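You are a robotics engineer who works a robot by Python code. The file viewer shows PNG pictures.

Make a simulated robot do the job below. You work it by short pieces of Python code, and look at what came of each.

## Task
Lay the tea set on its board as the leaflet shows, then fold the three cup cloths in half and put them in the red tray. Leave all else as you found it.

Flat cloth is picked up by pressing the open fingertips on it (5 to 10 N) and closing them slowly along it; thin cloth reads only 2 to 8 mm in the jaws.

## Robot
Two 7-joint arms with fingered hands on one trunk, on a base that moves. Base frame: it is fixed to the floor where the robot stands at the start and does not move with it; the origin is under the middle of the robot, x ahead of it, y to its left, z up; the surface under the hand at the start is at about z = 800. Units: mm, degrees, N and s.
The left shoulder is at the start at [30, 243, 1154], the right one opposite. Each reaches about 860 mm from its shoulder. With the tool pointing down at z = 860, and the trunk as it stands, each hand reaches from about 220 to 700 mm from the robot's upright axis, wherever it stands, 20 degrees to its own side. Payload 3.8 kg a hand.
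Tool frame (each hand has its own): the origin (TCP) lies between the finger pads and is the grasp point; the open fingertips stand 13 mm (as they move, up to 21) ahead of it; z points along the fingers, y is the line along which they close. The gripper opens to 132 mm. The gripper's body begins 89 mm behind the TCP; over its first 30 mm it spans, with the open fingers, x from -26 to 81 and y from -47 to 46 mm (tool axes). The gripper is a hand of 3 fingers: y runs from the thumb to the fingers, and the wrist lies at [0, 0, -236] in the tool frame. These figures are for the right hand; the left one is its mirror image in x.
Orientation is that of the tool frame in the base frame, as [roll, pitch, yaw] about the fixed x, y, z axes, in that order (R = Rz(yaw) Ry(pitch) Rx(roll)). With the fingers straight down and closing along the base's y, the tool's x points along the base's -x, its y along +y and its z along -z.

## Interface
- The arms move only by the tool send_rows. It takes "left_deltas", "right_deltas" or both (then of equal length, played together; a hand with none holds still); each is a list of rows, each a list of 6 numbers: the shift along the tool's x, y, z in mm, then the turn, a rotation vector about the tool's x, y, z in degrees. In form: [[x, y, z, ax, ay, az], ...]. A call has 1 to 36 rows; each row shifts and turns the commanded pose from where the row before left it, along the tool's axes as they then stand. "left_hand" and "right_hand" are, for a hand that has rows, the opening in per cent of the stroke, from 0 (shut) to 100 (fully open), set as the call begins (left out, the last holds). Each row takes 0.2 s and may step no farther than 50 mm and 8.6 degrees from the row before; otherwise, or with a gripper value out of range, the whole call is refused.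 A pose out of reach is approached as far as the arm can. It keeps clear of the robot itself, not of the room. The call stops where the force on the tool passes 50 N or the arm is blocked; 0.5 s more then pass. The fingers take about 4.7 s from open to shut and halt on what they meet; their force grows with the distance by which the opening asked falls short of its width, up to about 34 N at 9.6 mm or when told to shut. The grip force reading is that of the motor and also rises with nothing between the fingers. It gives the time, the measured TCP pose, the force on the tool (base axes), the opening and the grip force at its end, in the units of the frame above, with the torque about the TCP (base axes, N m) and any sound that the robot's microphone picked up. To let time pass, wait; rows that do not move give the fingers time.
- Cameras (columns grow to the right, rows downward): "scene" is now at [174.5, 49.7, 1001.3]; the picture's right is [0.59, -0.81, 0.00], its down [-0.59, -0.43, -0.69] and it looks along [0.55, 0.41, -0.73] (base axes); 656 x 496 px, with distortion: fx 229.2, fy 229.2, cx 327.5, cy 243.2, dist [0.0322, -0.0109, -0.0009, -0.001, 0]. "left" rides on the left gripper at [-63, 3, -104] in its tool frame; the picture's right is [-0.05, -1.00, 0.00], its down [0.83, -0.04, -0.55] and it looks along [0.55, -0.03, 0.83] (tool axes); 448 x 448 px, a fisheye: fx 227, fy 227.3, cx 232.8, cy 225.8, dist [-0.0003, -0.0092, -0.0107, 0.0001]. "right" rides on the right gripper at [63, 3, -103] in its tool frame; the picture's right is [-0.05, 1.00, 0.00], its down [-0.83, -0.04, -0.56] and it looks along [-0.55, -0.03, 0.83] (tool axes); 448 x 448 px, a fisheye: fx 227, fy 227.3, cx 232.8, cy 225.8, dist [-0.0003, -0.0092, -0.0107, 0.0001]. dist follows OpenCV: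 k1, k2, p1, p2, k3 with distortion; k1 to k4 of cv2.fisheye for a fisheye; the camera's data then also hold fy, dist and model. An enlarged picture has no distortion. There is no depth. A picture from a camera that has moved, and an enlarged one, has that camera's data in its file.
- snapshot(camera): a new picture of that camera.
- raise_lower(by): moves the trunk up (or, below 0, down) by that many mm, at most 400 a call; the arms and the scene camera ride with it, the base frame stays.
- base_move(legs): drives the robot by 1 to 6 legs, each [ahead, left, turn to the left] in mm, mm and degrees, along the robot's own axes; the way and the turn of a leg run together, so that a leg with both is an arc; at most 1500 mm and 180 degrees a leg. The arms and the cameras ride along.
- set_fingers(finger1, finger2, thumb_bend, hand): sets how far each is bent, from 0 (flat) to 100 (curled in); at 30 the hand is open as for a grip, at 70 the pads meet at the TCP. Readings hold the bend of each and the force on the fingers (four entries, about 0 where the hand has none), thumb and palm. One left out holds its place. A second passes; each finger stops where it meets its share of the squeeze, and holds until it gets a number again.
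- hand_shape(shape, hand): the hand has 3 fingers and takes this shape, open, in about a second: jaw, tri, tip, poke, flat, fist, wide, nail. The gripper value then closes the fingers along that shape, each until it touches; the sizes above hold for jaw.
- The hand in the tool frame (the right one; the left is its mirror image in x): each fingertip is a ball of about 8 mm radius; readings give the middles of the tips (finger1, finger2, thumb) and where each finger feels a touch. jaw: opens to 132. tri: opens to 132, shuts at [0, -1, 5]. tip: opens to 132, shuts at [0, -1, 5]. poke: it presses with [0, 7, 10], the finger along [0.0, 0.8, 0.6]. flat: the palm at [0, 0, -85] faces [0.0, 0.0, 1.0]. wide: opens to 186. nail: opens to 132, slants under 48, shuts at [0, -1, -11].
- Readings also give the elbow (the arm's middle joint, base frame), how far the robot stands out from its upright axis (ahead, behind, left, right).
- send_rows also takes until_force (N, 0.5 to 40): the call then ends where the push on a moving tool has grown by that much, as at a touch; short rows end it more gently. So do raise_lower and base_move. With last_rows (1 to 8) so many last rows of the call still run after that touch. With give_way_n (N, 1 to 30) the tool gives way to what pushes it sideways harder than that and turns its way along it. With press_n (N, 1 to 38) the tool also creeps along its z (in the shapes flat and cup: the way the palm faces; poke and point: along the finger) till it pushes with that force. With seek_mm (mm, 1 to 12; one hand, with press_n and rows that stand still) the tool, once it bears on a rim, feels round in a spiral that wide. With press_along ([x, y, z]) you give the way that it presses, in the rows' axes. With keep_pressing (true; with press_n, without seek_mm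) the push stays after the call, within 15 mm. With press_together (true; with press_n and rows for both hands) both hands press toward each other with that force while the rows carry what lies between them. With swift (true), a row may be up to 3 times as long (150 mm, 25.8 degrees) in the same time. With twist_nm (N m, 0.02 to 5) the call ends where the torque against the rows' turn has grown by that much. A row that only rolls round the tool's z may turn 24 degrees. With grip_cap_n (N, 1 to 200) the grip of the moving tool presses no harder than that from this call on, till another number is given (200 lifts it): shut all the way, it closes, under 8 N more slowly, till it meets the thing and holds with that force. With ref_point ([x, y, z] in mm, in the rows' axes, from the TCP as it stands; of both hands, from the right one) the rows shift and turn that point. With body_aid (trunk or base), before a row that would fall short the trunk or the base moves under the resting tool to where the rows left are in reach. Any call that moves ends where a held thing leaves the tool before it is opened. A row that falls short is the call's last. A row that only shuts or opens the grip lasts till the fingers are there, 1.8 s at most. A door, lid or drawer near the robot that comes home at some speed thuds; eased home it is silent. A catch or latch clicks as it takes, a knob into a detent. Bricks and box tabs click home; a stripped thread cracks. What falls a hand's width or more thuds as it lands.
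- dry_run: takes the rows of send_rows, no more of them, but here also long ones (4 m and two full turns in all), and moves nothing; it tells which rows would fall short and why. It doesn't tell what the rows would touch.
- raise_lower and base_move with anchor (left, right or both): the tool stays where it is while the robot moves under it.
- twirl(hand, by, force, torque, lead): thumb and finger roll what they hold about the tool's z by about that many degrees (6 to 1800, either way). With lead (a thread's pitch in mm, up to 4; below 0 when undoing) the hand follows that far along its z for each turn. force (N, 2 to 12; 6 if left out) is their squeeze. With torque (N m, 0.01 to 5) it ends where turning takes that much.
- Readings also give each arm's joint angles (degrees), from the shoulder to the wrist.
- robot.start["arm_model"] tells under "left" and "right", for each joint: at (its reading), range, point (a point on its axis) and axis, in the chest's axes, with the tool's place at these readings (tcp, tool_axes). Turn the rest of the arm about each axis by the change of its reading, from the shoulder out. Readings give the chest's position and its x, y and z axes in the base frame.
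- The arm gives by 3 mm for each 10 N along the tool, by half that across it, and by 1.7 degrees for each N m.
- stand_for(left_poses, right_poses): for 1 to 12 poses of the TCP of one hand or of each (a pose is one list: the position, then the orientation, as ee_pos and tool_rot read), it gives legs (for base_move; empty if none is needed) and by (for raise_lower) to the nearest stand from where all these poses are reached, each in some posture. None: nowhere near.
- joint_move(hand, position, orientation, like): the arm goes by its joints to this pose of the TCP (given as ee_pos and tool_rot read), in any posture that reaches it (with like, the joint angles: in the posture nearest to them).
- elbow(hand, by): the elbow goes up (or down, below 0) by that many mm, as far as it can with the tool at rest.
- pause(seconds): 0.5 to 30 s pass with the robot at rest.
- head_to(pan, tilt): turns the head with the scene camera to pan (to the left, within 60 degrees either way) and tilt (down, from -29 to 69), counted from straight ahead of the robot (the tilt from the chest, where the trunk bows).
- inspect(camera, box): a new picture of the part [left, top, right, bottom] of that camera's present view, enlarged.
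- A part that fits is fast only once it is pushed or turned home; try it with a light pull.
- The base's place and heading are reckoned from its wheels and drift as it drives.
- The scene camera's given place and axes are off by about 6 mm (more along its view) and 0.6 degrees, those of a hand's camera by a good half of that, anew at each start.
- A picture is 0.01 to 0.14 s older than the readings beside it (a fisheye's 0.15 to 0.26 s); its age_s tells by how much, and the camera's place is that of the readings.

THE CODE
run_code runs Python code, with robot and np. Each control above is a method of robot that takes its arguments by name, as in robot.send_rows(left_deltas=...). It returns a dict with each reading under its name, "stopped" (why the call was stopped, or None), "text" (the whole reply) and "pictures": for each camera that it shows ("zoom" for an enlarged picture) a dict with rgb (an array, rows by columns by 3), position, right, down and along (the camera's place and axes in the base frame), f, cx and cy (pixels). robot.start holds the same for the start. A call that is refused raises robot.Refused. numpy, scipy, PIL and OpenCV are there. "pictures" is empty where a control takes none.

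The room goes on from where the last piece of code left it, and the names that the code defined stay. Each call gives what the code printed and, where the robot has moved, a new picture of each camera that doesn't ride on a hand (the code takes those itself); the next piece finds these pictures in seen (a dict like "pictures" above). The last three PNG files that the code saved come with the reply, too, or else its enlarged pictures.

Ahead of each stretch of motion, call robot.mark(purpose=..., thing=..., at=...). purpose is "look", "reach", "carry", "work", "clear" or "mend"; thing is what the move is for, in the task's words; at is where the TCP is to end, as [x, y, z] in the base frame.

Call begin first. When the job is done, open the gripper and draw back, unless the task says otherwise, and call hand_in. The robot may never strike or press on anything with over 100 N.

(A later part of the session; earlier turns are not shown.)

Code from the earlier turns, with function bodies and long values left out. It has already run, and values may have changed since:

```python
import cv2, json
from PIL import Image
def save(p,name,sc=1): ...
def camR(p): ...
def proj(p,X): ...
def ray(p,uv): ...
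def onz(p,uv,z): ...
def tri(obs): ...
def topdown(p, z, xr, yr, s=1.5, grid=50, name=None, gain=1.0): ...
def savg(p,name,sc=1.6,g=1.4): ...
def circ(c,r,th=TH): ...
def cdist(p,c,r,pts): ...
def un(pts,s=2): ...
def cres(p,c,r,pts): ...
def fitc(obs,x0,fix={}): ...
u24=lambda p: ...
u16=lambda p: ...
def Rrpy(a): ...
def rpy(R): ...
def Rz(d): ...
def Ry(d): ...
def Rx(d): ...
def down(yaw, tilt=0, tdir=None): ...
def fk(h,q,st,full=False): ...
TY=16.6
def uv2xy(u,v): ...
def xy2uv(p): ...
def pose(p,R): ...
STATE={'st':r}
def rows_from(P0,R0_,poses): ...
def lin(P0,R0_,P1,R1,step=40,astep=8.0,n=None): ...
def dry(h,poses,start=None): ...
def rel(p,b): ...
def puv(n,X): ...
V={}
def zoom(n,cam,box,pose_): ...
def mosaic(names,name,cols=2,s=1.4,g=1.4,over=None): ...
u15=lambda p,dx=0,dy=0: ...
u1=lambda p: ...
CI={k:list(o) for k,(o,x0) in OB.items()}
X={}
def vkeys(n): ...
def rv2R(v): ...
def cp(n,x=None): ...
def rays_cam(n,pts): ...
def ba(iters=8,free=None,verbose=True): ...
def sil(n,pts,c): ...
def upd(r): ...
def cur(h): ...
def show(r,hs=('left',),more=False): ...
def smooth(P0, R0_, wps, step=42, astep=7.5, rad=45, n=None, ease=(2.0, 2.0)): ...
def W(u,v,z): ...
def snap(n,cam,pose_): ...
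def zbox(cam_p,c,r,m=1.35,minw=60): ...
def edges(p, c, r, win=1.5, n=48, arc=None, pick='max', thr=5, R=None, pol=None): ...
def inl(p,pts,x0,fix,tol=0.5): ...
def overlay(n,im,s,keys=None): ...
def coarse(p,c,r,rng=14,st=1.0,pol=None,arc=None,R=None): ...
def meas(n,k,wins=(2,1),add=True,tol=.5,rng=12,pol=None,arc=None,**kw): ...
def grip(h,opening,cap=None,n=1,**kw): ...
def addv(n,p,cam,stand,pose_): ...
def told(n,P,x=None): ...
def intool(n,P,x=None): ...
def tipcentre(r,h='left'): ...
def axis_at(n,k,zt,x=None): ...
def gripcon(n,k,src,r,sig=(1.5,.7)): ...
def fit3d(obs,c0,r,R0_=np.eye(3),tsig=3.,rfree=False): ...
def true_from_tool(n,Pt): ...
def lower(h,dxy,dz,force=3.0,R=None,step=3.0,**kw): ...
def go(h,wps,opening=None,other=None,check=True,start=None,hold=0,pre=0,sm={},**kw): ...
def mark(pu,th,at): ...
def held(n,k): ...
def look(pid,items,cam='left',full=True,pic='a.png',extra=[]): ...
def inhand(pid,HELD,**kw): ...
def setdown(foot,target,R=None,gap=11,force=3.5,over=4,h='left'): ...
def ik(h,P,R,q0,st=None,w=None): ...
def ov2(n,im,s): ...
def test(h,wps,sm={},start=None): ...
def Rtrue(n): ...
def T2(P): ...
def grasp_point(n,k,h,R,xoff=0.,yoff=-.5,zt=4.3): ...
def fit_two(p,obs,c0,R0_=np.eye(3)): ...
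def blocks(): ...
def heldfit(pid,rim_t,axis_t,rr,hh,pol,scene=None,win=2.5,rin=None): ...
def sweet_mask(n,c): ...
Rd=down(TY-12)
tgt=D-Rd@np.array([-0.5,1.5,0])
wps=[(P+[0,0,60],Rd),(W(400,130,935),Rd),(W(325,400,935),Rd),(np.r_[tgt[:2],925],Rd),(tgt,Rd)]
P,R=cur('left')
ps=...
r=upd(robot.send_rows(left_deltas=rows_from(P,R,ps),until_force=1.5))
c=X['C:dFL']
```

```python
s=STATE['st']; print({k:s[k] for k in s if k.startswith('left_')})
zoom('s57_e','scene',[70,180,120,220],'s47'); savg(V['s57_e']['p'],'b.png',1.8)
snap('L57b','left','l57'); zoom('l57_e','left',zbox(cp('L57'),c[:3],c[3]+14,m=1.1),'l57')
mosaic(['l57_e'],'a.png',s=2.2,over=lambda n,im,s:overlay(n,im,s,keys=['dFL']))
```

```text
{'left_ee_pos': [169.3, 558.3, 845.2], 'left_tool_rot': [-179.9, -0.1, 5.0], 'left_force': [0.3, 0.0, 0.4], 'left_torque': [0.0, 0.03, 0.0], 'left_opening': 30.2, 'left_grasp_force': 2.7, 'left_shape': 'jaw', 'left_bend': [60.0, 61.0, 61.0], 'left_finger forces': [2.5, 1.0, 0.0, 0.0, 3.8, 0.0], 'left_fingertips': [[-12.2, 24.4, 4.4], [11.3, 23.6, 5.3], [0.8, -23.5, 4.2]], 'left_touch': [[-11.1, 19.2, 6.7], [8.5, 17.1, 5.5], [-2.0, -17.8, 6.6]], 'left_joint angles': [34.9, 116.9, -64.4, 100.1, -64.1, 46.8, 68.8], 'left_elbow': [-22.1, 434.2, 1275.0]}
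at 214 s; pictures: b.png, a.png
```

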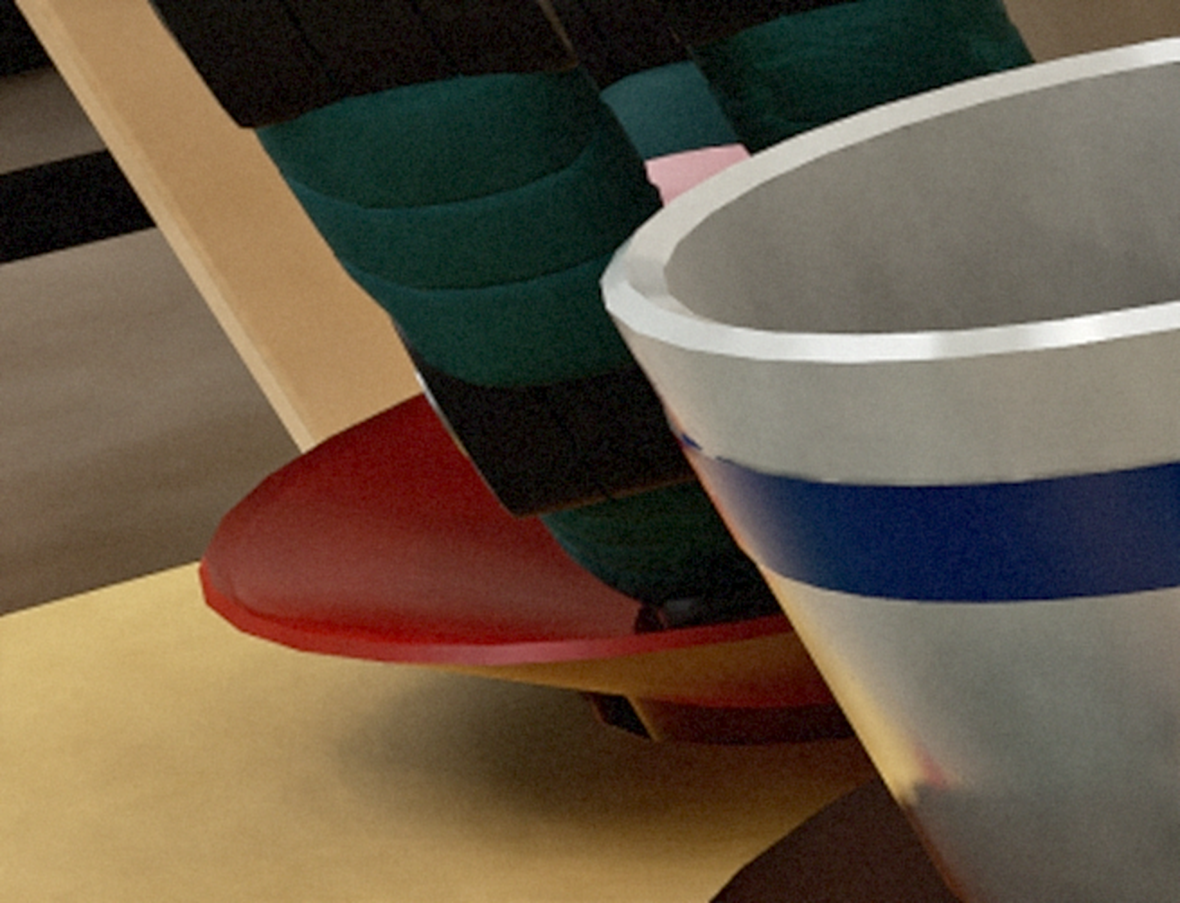

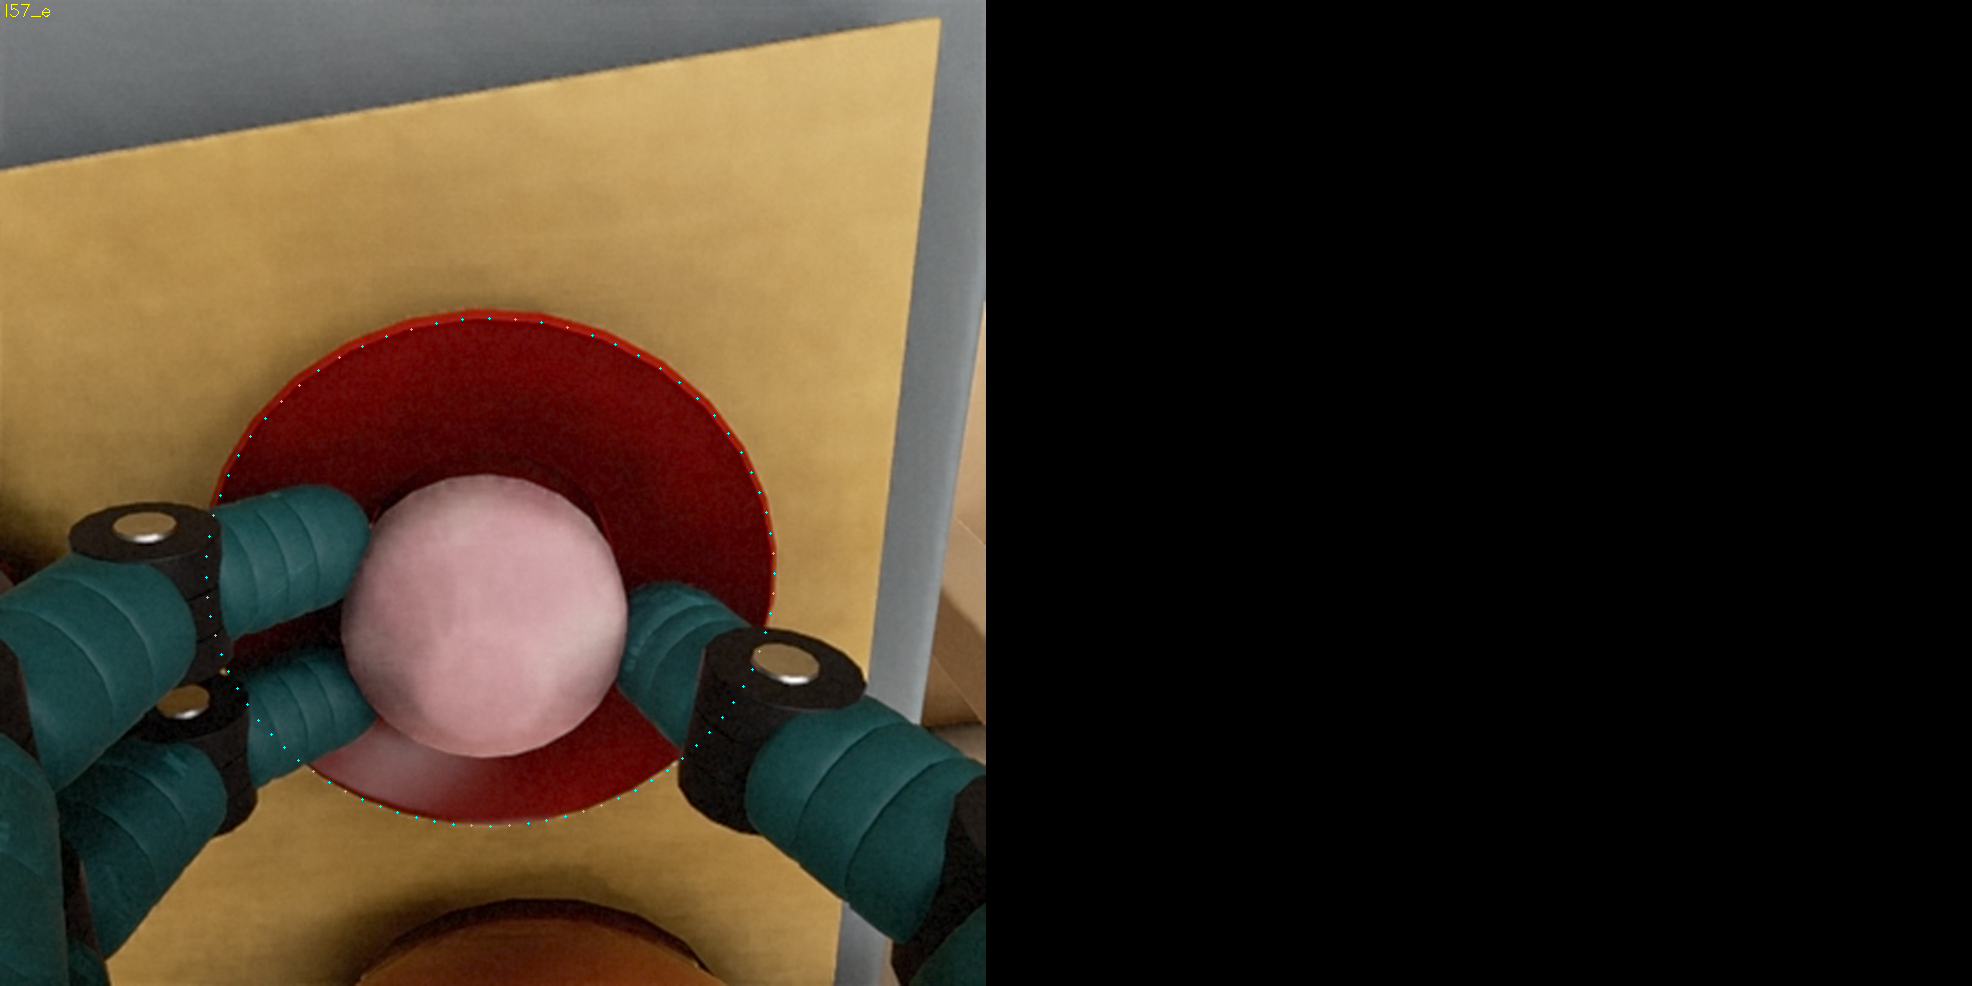

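```python
P,R=cur('left')
mark('clear','pink sweet',P+[0,0,70])
ps=[(P+[0,0,z],R) for z in [0.5,1.5,2.5,3,3.5]]
r=upd(robot.send_rows(left_deltas=rows_from(P,R,ps),left_hand=39/1.32)); show(r,('left',)); print(r['text'][-300:] if 'sound' in r['text'] else '')
zoom('l58_e','left',zbox(cp('L57'),c[:3],c[3]+14,m=1.1),'l58')
mosaic(['l57_e','l58_e'],'a.png',s=1.8)
```

```text
t 216.2 stopped None  ["left joints allow a turn about the tool's z of: [240.0, -100.0]"]
  left [169.2, 558.3, 849.1] [-180.0, -0.1, 5.0] F [0.1, 0.0, 1.4] T [-0.03, 0.0, 0.0] open 40.3 grip 0.1
    q [35.0, 117.3, -64.2, 100.3, -63.8, 47.1, 68.6] ff [0.8, 0.0, 0.1, 0.1, 0.9, 0.0] tips [[-12.2, 28.8, 4.7], [11.6, 27.9, 5.2], [-0.7, -29.0, 3.7]] elb [-23.0, 433.1, 1278.1]
at 216 s; pictures: scene, a.png
```

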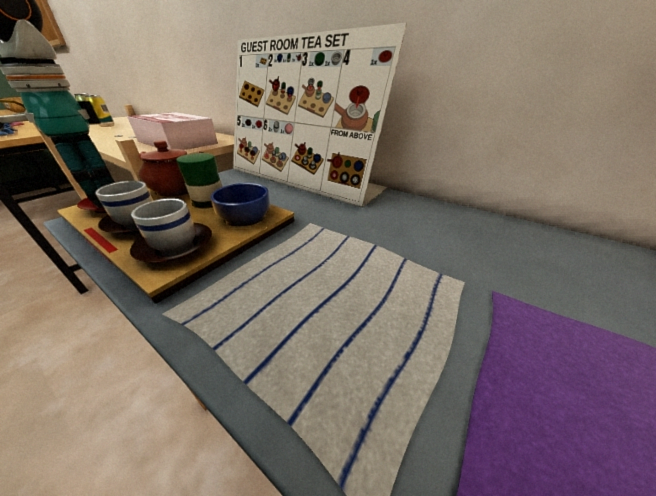

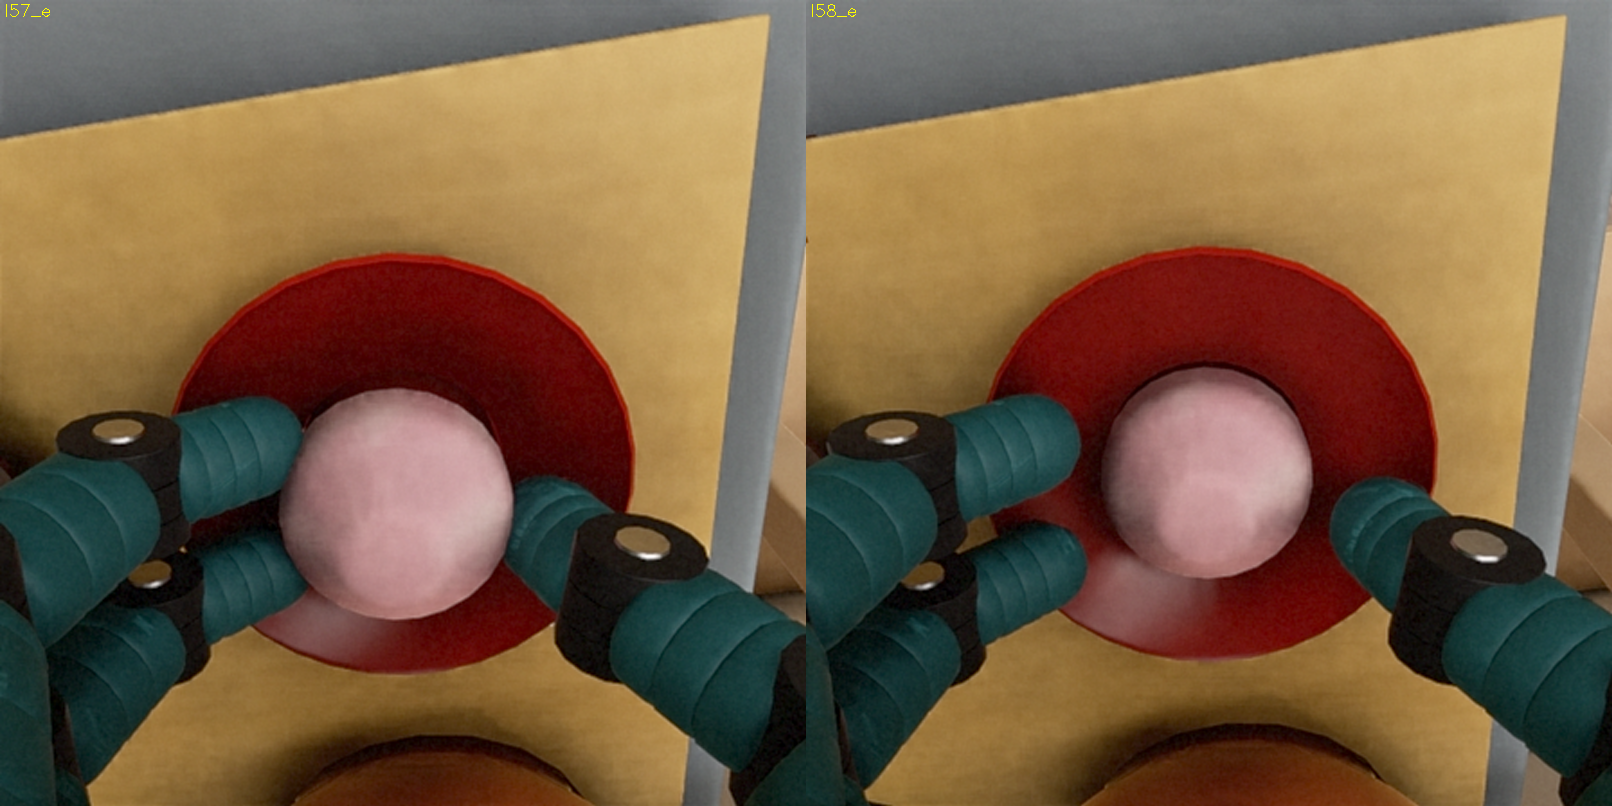

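```python
for k in X:
    if k.startswith('P:') and k[2] in 'spo' and len(k)==5: print(k,xy2uv(X[k][:2]).round(1),X[k][2].round(1))
def tdmap(p,z,ur,vr,s=2.0,name=None,gain=1.3,grid=50):
    us=np.arange(ur[1],ur[0],-1/s); vs=np.arange(vr[1],vr[0],-1/s)
    U,Vv=np.meshgrid(us,vs,indexing='ij'); c_,s_=np.cos(np.radians(TY)),np.sin(np.radians(TY))
    P=np.stack([c_*U-s_*Vv,s_*U+c_*Vv,np.full_like(U,z)],-1)
    uv=proj(p,P).astype(np.float32)
    im=cv2.remap(np.ascontiguousarray(p['rgb']),uv[...,0],uv[...,1],cv2.INTER_CUBIC)
    im=(255*(im/255.)**(1/gain)).astype(np.uint8)
    if grid:
        ov=im.copy()
        for x in np.arange(np.ceil(ur[0]/grid)*grid,ur[1],grid):
            r=int(round((ur[1]-x)*s)); cv2.line(ov,(0,r),(im.shape[1],r),(0,255,255),1)
            for I in (im,ov): cv2.putText(I,str(int(x)),(2,r-2),0,0.45,(255,255,0),1)
        for y in np.arange(np.ceil(vr[0]/grid)*grid,vr[1],grid):
            c=int(round((vr[1]-y)*s)); cv2.line(ov,(c,0),(c,im.shape[0]),(0,255,255),1)
            for I in (im,ov): cv2.putText(I,str(int(y)),(c+2,12),0,0.45,(255,255,0),1)
        im=cv2.addWeighted(im,0.7,ov,0.3,0)
    if name: Image.fromarray(im).save(name)
    return im
print(W(100,50,0))
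snap('s58','scene','s47')
tdmap(cp('s58'),800.5,(220,560),(-260,230),s=3,name='a.png')
zoom('s58_z','scene',[150,210,480,490],'s47'); savg(V['s58_z']['p'],'b.png',2.2)
Rc=down(TY-90)
P,R=cur('left')
wl=[(P+[0,0,70],R),(W(330,400,945),down(TY-30)),(W(370,200,945),down(TY-80)),(W(382,154,925),Rc),(W(382,154,865),Rc)]
wr=[(W(382,-150,960),down(TY-110)),(W(382,-52,925),Rc),(W(382,-52,865),Rc)]
print(test('left',wl),test('right',wr))
```

```text
P:sBL [510.8 180.4] 799.9
P:sBR [508.2 -79.6] 799.9
P:sFL [258.  186.7] 799.9
P:sFR [255.  -72.8] 799.9
P:pBL [ 511.5 -110.4] 799.8
P:pFL [ 259.5 -104. ] 799.7
P:pFR [ 257.  -362.8] 799.8
P:pBR [ 508.4 -369.7] 799.8
P:oBL [ 512.6 -400.2] 799.7
P:oFL [ 260.7 -394.4] 799.8
[81.5 76.5  0. ]
(16, 'every row is in reach') (16, 'every row is in reach')
at 216 s; pictures: scene, a.png, b.png
```

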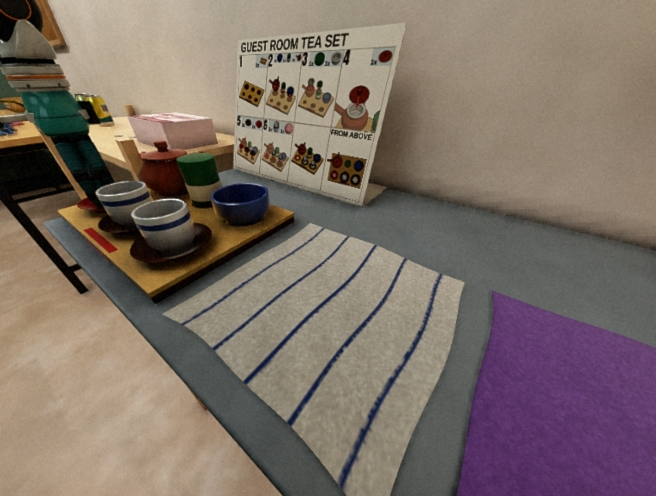

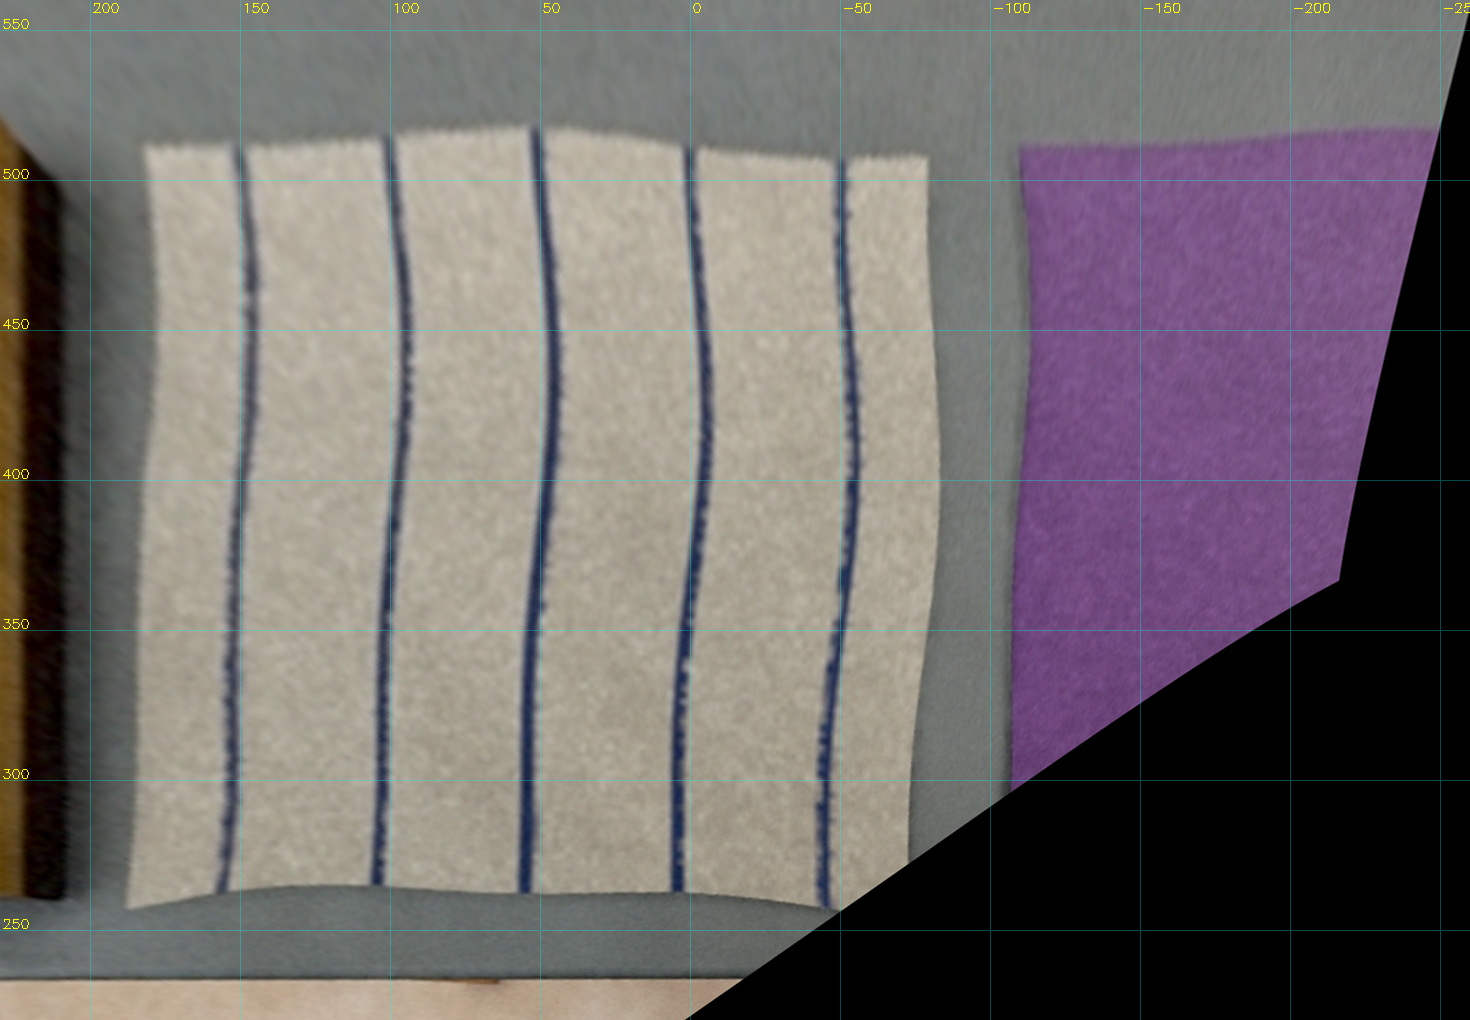

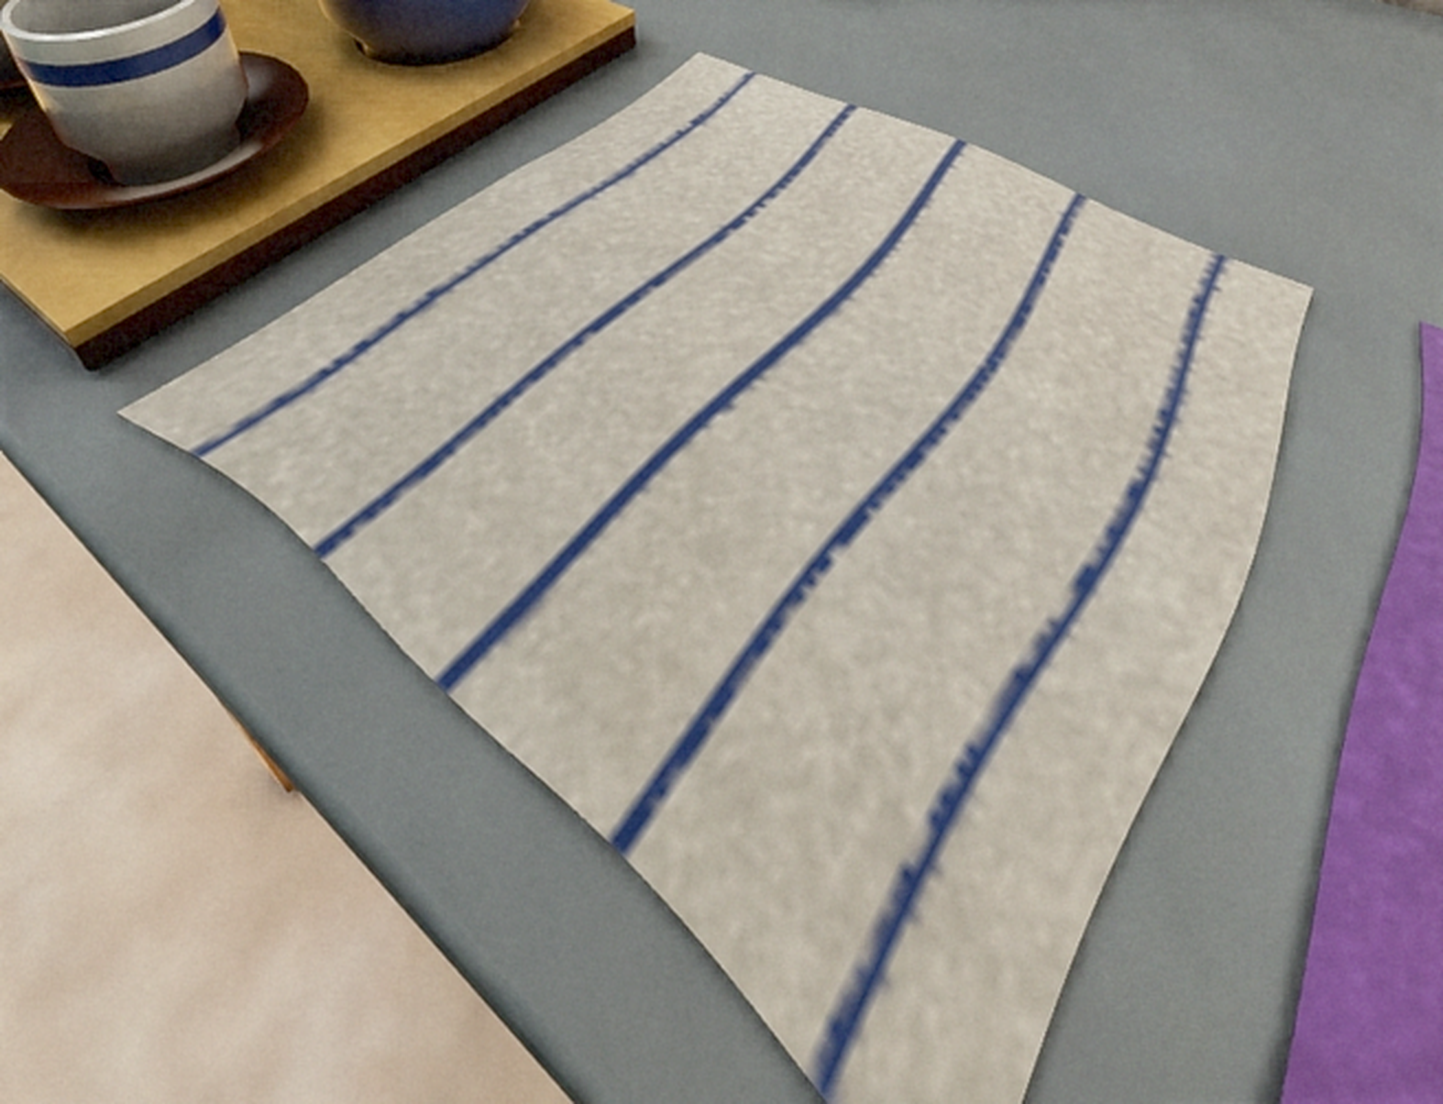

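```python
P,R=cur('left')
GL=T2(W(386,152,865)); GR=T2(W(382.5,-52,865))
wl=[(P+[0,0,75],R),(W(330,400,945),down(TY-30)),(W(372,205,945),down(TY-80)),(GL+[0,0,60],Rc),(GL,Rc)]
wr=[(W(378,-170,965),down(TY-115)),(GR+[0,0,60],Rc),(GR,Rc)]
mark('reach','striped cup cloth',np.r_[GL[:2],816])
# first rise clear of the dish with the fingers as they are
r=go('left',wl,other=dict(wps=wr,opening=44),sm=dict(step=38,rad=40,ease=(3,2.5)),hold=2)
if r:
    snap('L59','left','l59'); snap('R59','right','r59'); snap('s59','scene','s47')
    mosaic(['L59','R59'],'a.png',s=2.0)
    a=tdmap(cp('L59'),800.5,(220,560),(-120,230),s=2.5); b=tdmap(cp('R59'),800.5,(220,560),(-160,190),s=2.5)
    Image.fromarray(np.hstack([a,b])).save('b.png')
```

```text
t 220.8 stopped None  ["left joints allow a turn about the tool's z of: [230.0, -110.0]", "right joints allow a turn about the tool's z of: [260.0, -90.0]"]
  left [326.6, 255.8, 864.7] [179.8, 0.1, -73.5] F [-0.1, 0.2, -0.4] T [-0.04, -0.02, 0.01] open 38.2 grip 0.1
    q [52.3, 77.1, -43.3, 131.1, -100.6, 89.6, 63.9] ff [0.0, 0.0, 0.1, 0.0, 0.0, 0.0] tips [[-12.0, 27.9, 5.1], [11.6, 27.9, 5.2], [-0.2, -28.1, 3.7]] elb [105.0, 455.0, 1109.1]
  right [383.0, 58.8, 863.9] [179.9, 0.0, -73.5] F [-0.1, 0.5, -0.2] T [-0.09, -0.02, -0.01] open 42.8 grip 0.1
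    q [99.7, 24.1, -82.5, 104.1, 84.6, -81.4, -79.1] ff [0.0, 0.0, 0.0, 0.0, 0.0, 0.0] tips [[12.7, 30.0, 5.3], [-11.2, 29.3, 5.1], [0.3, -30.5, 3.4]] elb [493.2, -214.9, 1148.1]
    err [-1.8  0.1 -0.3] 19 rows
at 221 s; pictures: scene, a.png, b.png
```

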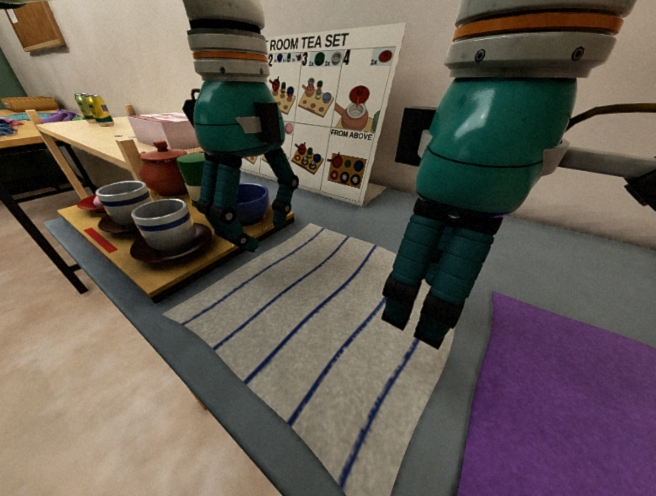

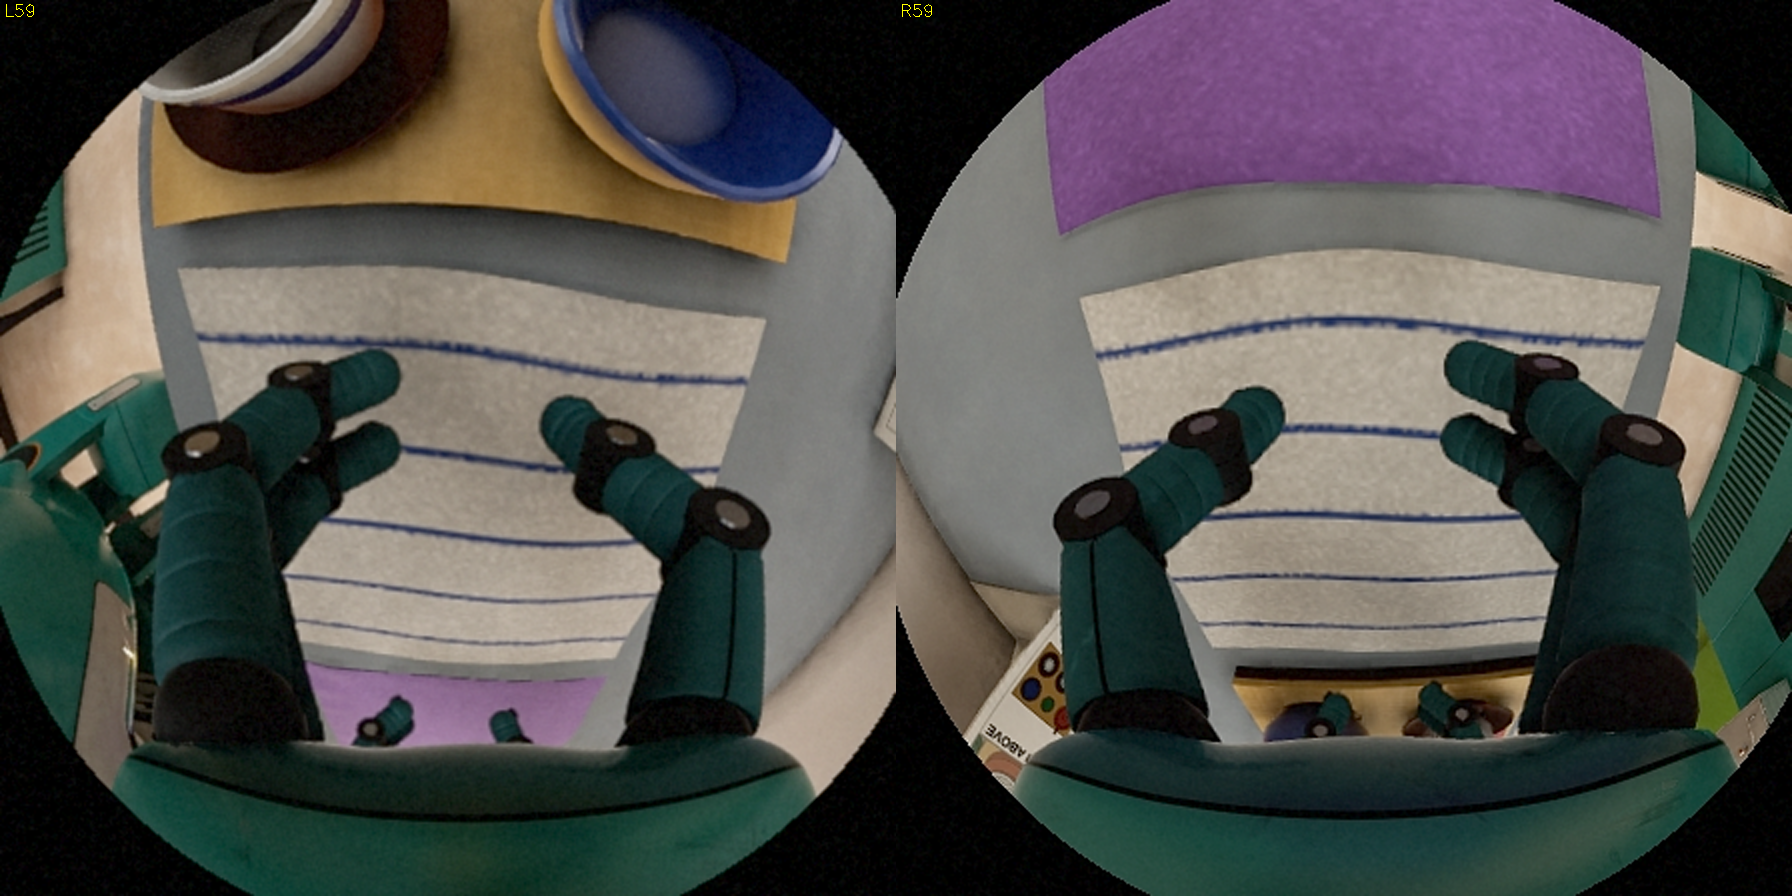

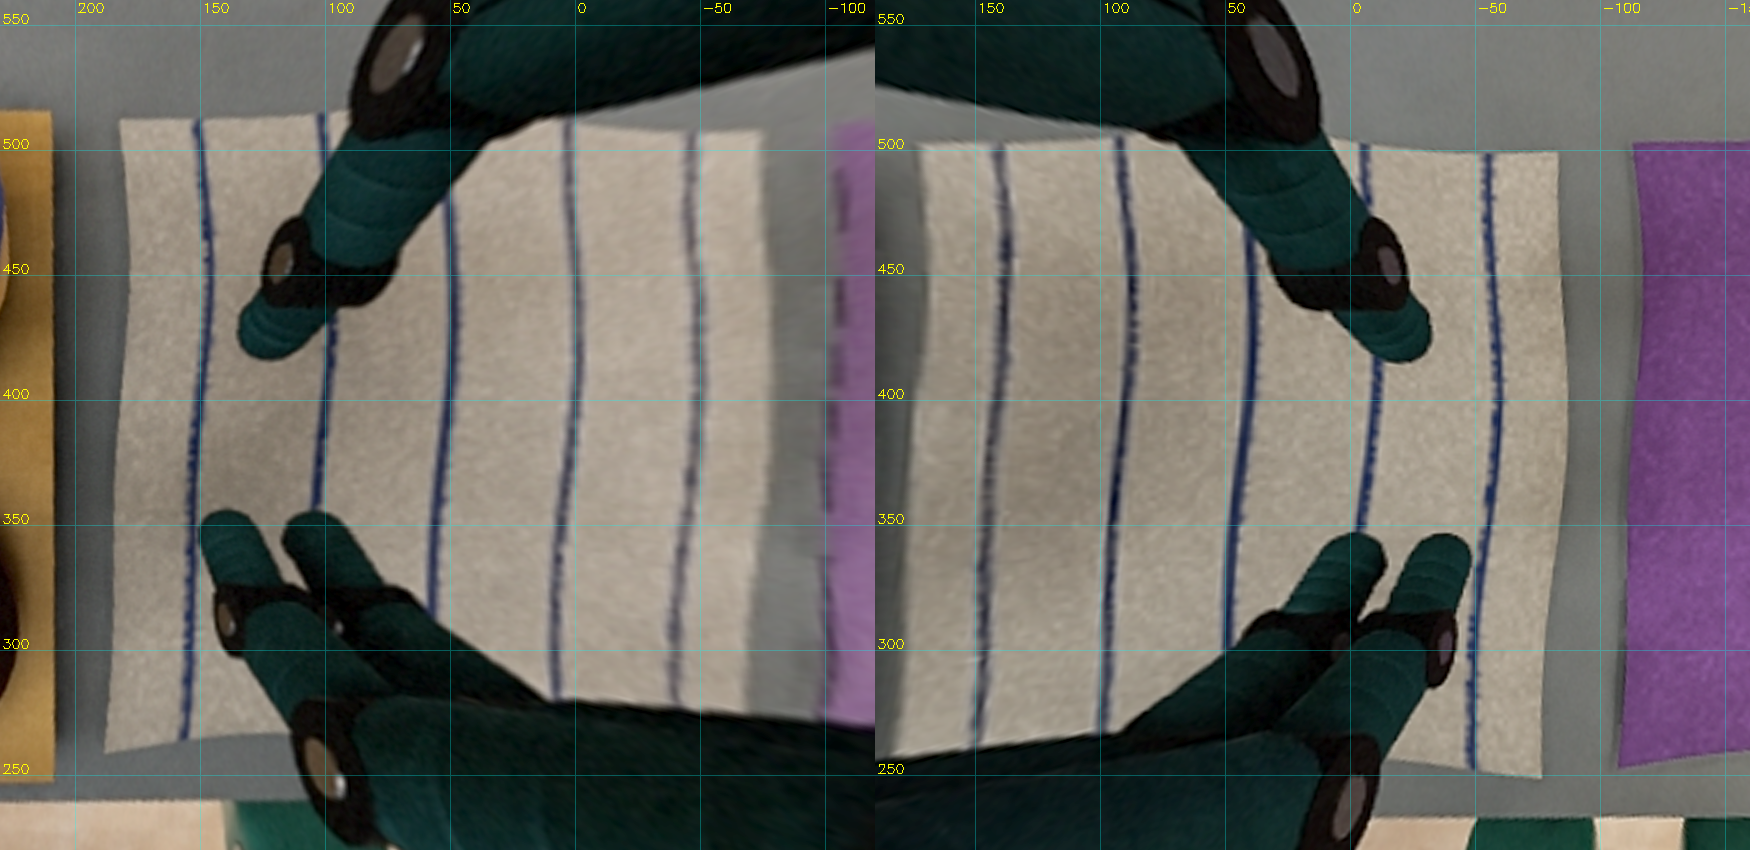

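```python
def two(pl,pr,**kw):
    (Pl,Rl),(Pr,Rr)=cur('left'),cur('right')
    r=upd(robot.send_rows(left_deltas=rows_from(Pl,Rl,pl),right_deltas=rows_from(Pr,Rr,pr),**kw)); show(r,('left','right')); return r
def uvz(h): 
    P=cur(h)[0]; return np.r_[xy2uv(P[:2]),P[2]].round(1)
print(uvz('left'),uvz('right'))
GL=W(388.5,152,821); GR=W(379.8,-52.5,821)
mark('reach','striped cup cloth',np.r_[GL[:2],815])
r=go('left',[(GL,Rc)],opening=44,other=dict(wps=[(GR,Rc)]),sm=dict(step=16,ease=(1.5,2.5)))
print(uvz('left'),uvz('right'))
mark('work','striped cup cloth',np.r_[GL[:2],815])
Z=[[0]*6]*4
r=upd(robot.send_rows(left_deltas=Z,right_deltas=Z,press_n=7)); show(r,('left','right')); print(uvz('left'),uvz('right')); print(r['text'][:400])
snap('L60','left','l60'); snap('R60','right','r60'); mosaic(['L60','R60'],'a.png',s=2.0)
```

```text
[386.1 151.8 864.7] [383.8 -53.1 863.9]
t 222.2 stopped None  ["left joints allow a turn about the tool's z of: [240.0, -120.0]", "right joints allow a turn about the tool's z of: [260.0, -90.0]"]
  left [329.6, 256.5, 821.3] [-179.7, 0.0, -73.5] F [0.1, 0.0, -0.1] T [0.0, 0.01, 0.0] open 42.8 grip 0.1
    q [48.5, 74.1, -46.6, 128.4, -107.9, 86.2, 62.7] ff [0.0, 0.0, 0.1, 0.1, 0.1, 0.0] tips [[-11.7, 29.7, 4.5], [11.7, 28.9, 4.9], [-0.3, -31.8, 4.2]] elb [103.1, 451.0, 1086.1]
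  right [379.1, 58.3, 821.5] [179.9, 0.0, -73.5] F [-0.4, 0.5, -0.1] T [-0.09, -0.07, -0.01] open 42.8 grip 0.0
    q [96.0, 22.1, -85.9, 102.4, 80.0, -78.6, -78.9] ff [0.0, 0.1, 0.0, 0.0, 0.1, 0.0] tips [[12.7, 30.0, 5.3], [-11.2, 29.3, 5.1], [0.3, -30.5, 3.4]] elb [488.8, -211.9, 1122.1]
    err [ 0.7 -0.2  0.3] 5 rows
[389.1 151.6 821.3] [380.  -52.4 821.5]
t 223.3 stopped None  ["left joints allow a turn about the tool's z of: [240.0, -120.0]", "right joints allow a turn about the tool's z of: [270.0, -90.0]"]
  left [329.2, 256.3, 815.5] [-179.8, 0.1, -73.6] F [-0.5, 0.8, 8.6] T [0.04, 0.14, 0.01] open 43.6 grip 0.1
    q [48.0, 73.6, -47.1, 127.9, -108.7, 85.9, 62.5] ff [0.1, 0.1, 0.0, 0.0, 0.1, 0.0] tips [[-11.7, 29.7, 4.5], [11.7, 28.9, 4.9], [-0.3, -31.8, 4.2]] elb [103.0, 449.9, 1082.0]
  right [378.6, 58.0, 812.5] [179.9, 0.0, -73.5] F [-0.3, 0.4, 2.8] T [-0.12, 0.04, -0.01] open 42.8 grip 0.0
    q [95.1, 21.7, -86.6, 101.7, 79.0, -78.0, -79.1] ff [0.1, 0.0, 0.0, 0.0, 0.0, 0.0] tips [[12.7, 30.0, 5.3], [-11.2, 29.3, 5.1], [0.3, -30.5, 3.4]] elb [488.0, -212.0, 1116.1]
[388.7 151.6 815.5] [379.4 -52.6 812.5]
time: 223.3
left_ee_pos: [329.2, 256.3, 815.5]
left_tool_rot: [-179.8, 0.1, -73.6]
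left_force: [-0.5, 0.8, 8.6]
left_mean force: [-0.05, 0.32, 3.04]
left_torque: [0.04, 0.14, 0.01]
left_opening: 43.6
left_grasp_force: 0.1
left_shape: jaw
left_bend: [57.0, 57.0, 57.0]
left_finger forces: [0.1, 0.1, 0.0, 0.0, 0.1, 0.0]
left_fingertips: [[-11.7, 29.7, 4.5], [11.7, 28.9, 4.9], [-0.3, -31.8, 4.2]]
left
at 223 s; pictures: scene, a.png
```

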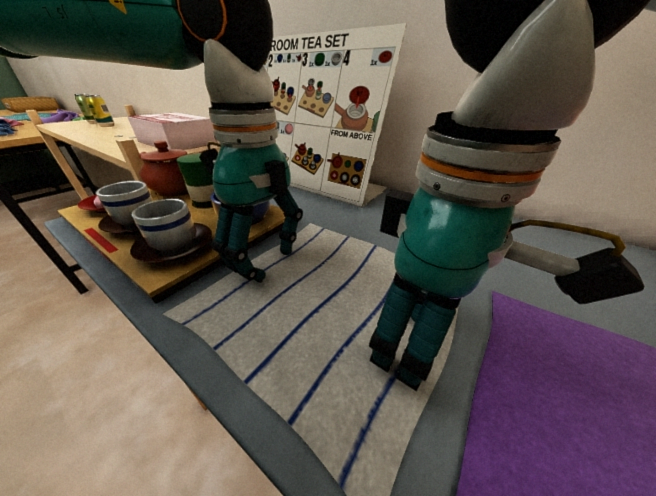

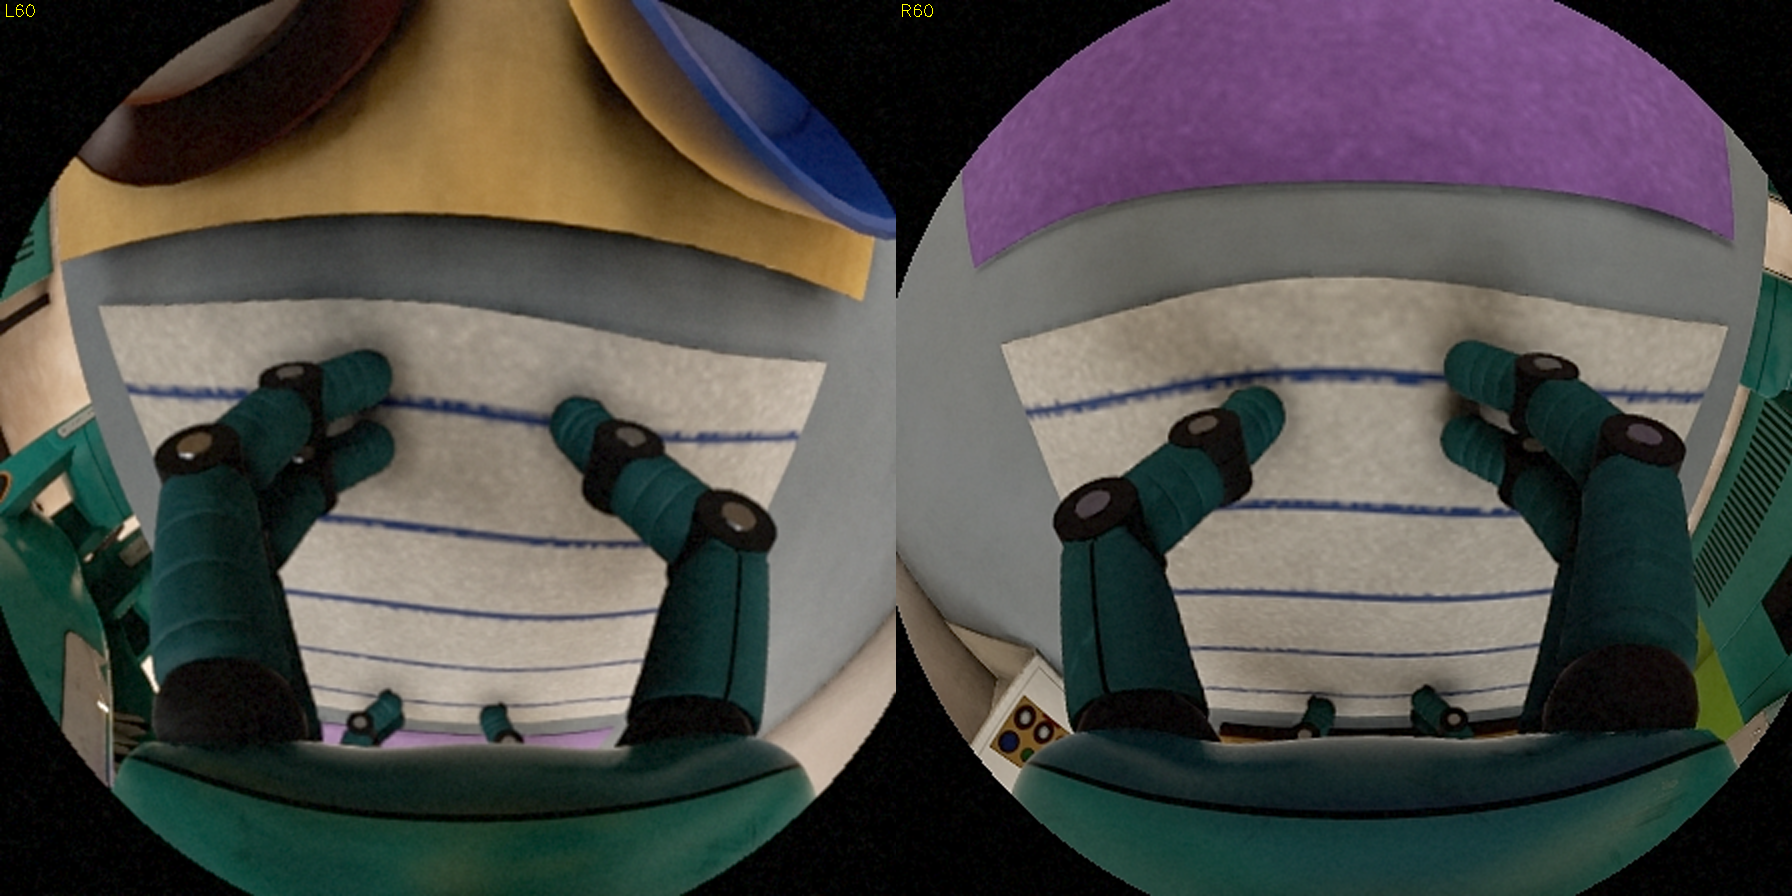

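```python
def tiltv(R,a): return Rz(TY)@Ry(a)@Rz(-TY)@R   # + lowers the far (+u) side
(Pl,Rl),(Pr,Rr)=cur('left'),cur('right')
pl=[(Pl,tiltv(Rl,.5))]*4; pr=[(Pr,tiltv(Rr,1.5))]*4
r=two(pl,pr,press_n=7); print(uvz('left'),uvz('right'))
def cop(h,T0,F0):
    s=STATE['st']; F=np.array(s[h+'_force'])-F0; T=np.array(s[h+'_torque'])-T0
    Tt=Rz(-TY)@T; return 'Fz %.1f cop u %.0f v %.0f'%(F[2],-Tt[1]/F[2]*1000,Tt[0]/F[2]*1000)
B0={'left':(np.array([0,.01,0]),np.array([.1,0,-.1])),'right':(np.array([-.09,-.07,-.01]),np.array([-.4,.5,-.1]))}
for h in B0: print(h,cop(h,*B0[h]))
```

```text
t 224.6 stopped None  ["left joints allow a turn about the tool's z of: [240.0, -120.0]", "right joints allow a turn about the tool's z of: [270.0, -90.0]"]
  left [329.3, 256.3, 815.6] [179.7, 0.2, -73.7] F [-0.4, 1.5, 6.6] T [0.06, 0.03, -0.01] open 43.2 grip 0.1
    q [48.4, 73.3, -47.2, 127.4, -108.2, 86.4, 62.2] ff [0.0, 0.0, 0.1, 0.0, 0.0, 0.1] tips [[-11.7, 29.7, 4.5], [12.1, 29.7, 5.6], [0.2, -30.4, 4.3]] elb [105.0, 449.0, 1081.2]
  right [379.0, 58.2, 812.0] [178.9, -0.1, -73.5] F [0.2, 0.0, 7.0] T [-0.13, -0.09, -0.02] open 44.6 grip 0.1
    q [94.9, 21.6, -86.3, 100.7, 80.1, -78.1, -80.3] ff [0.0, 0.0, 0.0, 0.0, 0.0, 0.0] tips [[12.7, 30.0, 5.3], [-11.2, 29.3, 5.1], [0.3, -30.5, 3.4]] elb [487.1, -212.0, 1114.8]
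[388.8 151.5 815.6] [379.8 -52.5 812. ]
left Fz 6.7 cop u -0 v 9
right Fz 7.1 cop u 1 v -6
at 225 s; pictures: scene
```

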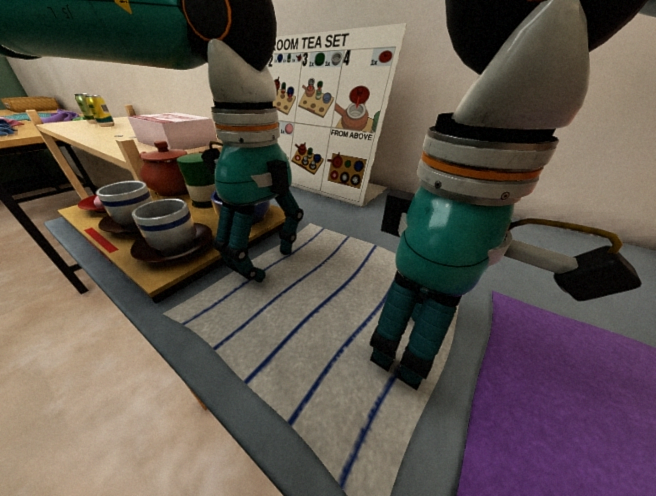

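```python
Z=[[0]*6]*14
r=upd(robot.send_rows(left_deltas=Z,right_deltas=Z,left_hand=0,right_hand=0,press_n=7,grip_cap_n=7.5)); show(r,('left','right')); print(uvz('left'),uvz('right'))
for h in B0: print(h,cop(h,*B0[h]))
snap('L61','left','l61'); snap('R61','right','r61'); mosaic(['L61','R61'],'a.png',s=2.0)
zoom('s61_z','scene',[150,210,480,490],'s47'); savg(V['s61_z']['p'],'b.png',2.0)
```

```text
t 228.2 stopped stopped in row 5 (right hand): the held thing left the tool; the commanded pose is now the measured one  ["left joints allow a turn about the tool's z of: [240.0, -120.0]", "right joints allow a turn about the tool's z of: [270.0, -90.0]", 'stopped in row 5 (right hand): the held thing left the tool; the commanded pose is now the measured one']
  left [328.1, 255.5, 814.6] [179.2, 0.2, -73.6] F [0.1, 0.3, 0.6] T [-0.06, 0.0, 0.0] open 12.2 grip 7.3
    q [48.5, 73.2, -47.3, 127.3, -107.8, 86.6, 62.2] ff [0.0, 0.1, 0.0, 0.0, 0.1, 0.1] tips [[-11.5, 16.0, 3.0], [12.6, 1.0, 2.7], [-0.2, -12.3, 2.0]] elb [105.0, 449.0, 1081.2]
  right [381.4, 59.4, 812.0] [179.3, 0.1, -73.4] F [-2.4, -1.0, 4.4] T [-0.12, -0.12, 0.01] open 15.1 grip 0.1
    q [94.9, 21.7, -86.2, 100.8, 79.7, -78.0, -80.3] ff [0.0, 0.0, 0.1, 0.0, 0.0, 0.1] tips [[12.3, 11.7, 4.8], [-12.9, 2.1, 5.1], [0.1, -22.8, 3.9]] elb [487.9, -213.0, 1115.0]
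[387.4 151.1 814.6] [382.5 -52.  812. ]
left Fz 0.7 cop u -11 v -86
right Fz 4.5 cop u 9 v -10
at 228 s; pictures: scene, a.png, b.png
```

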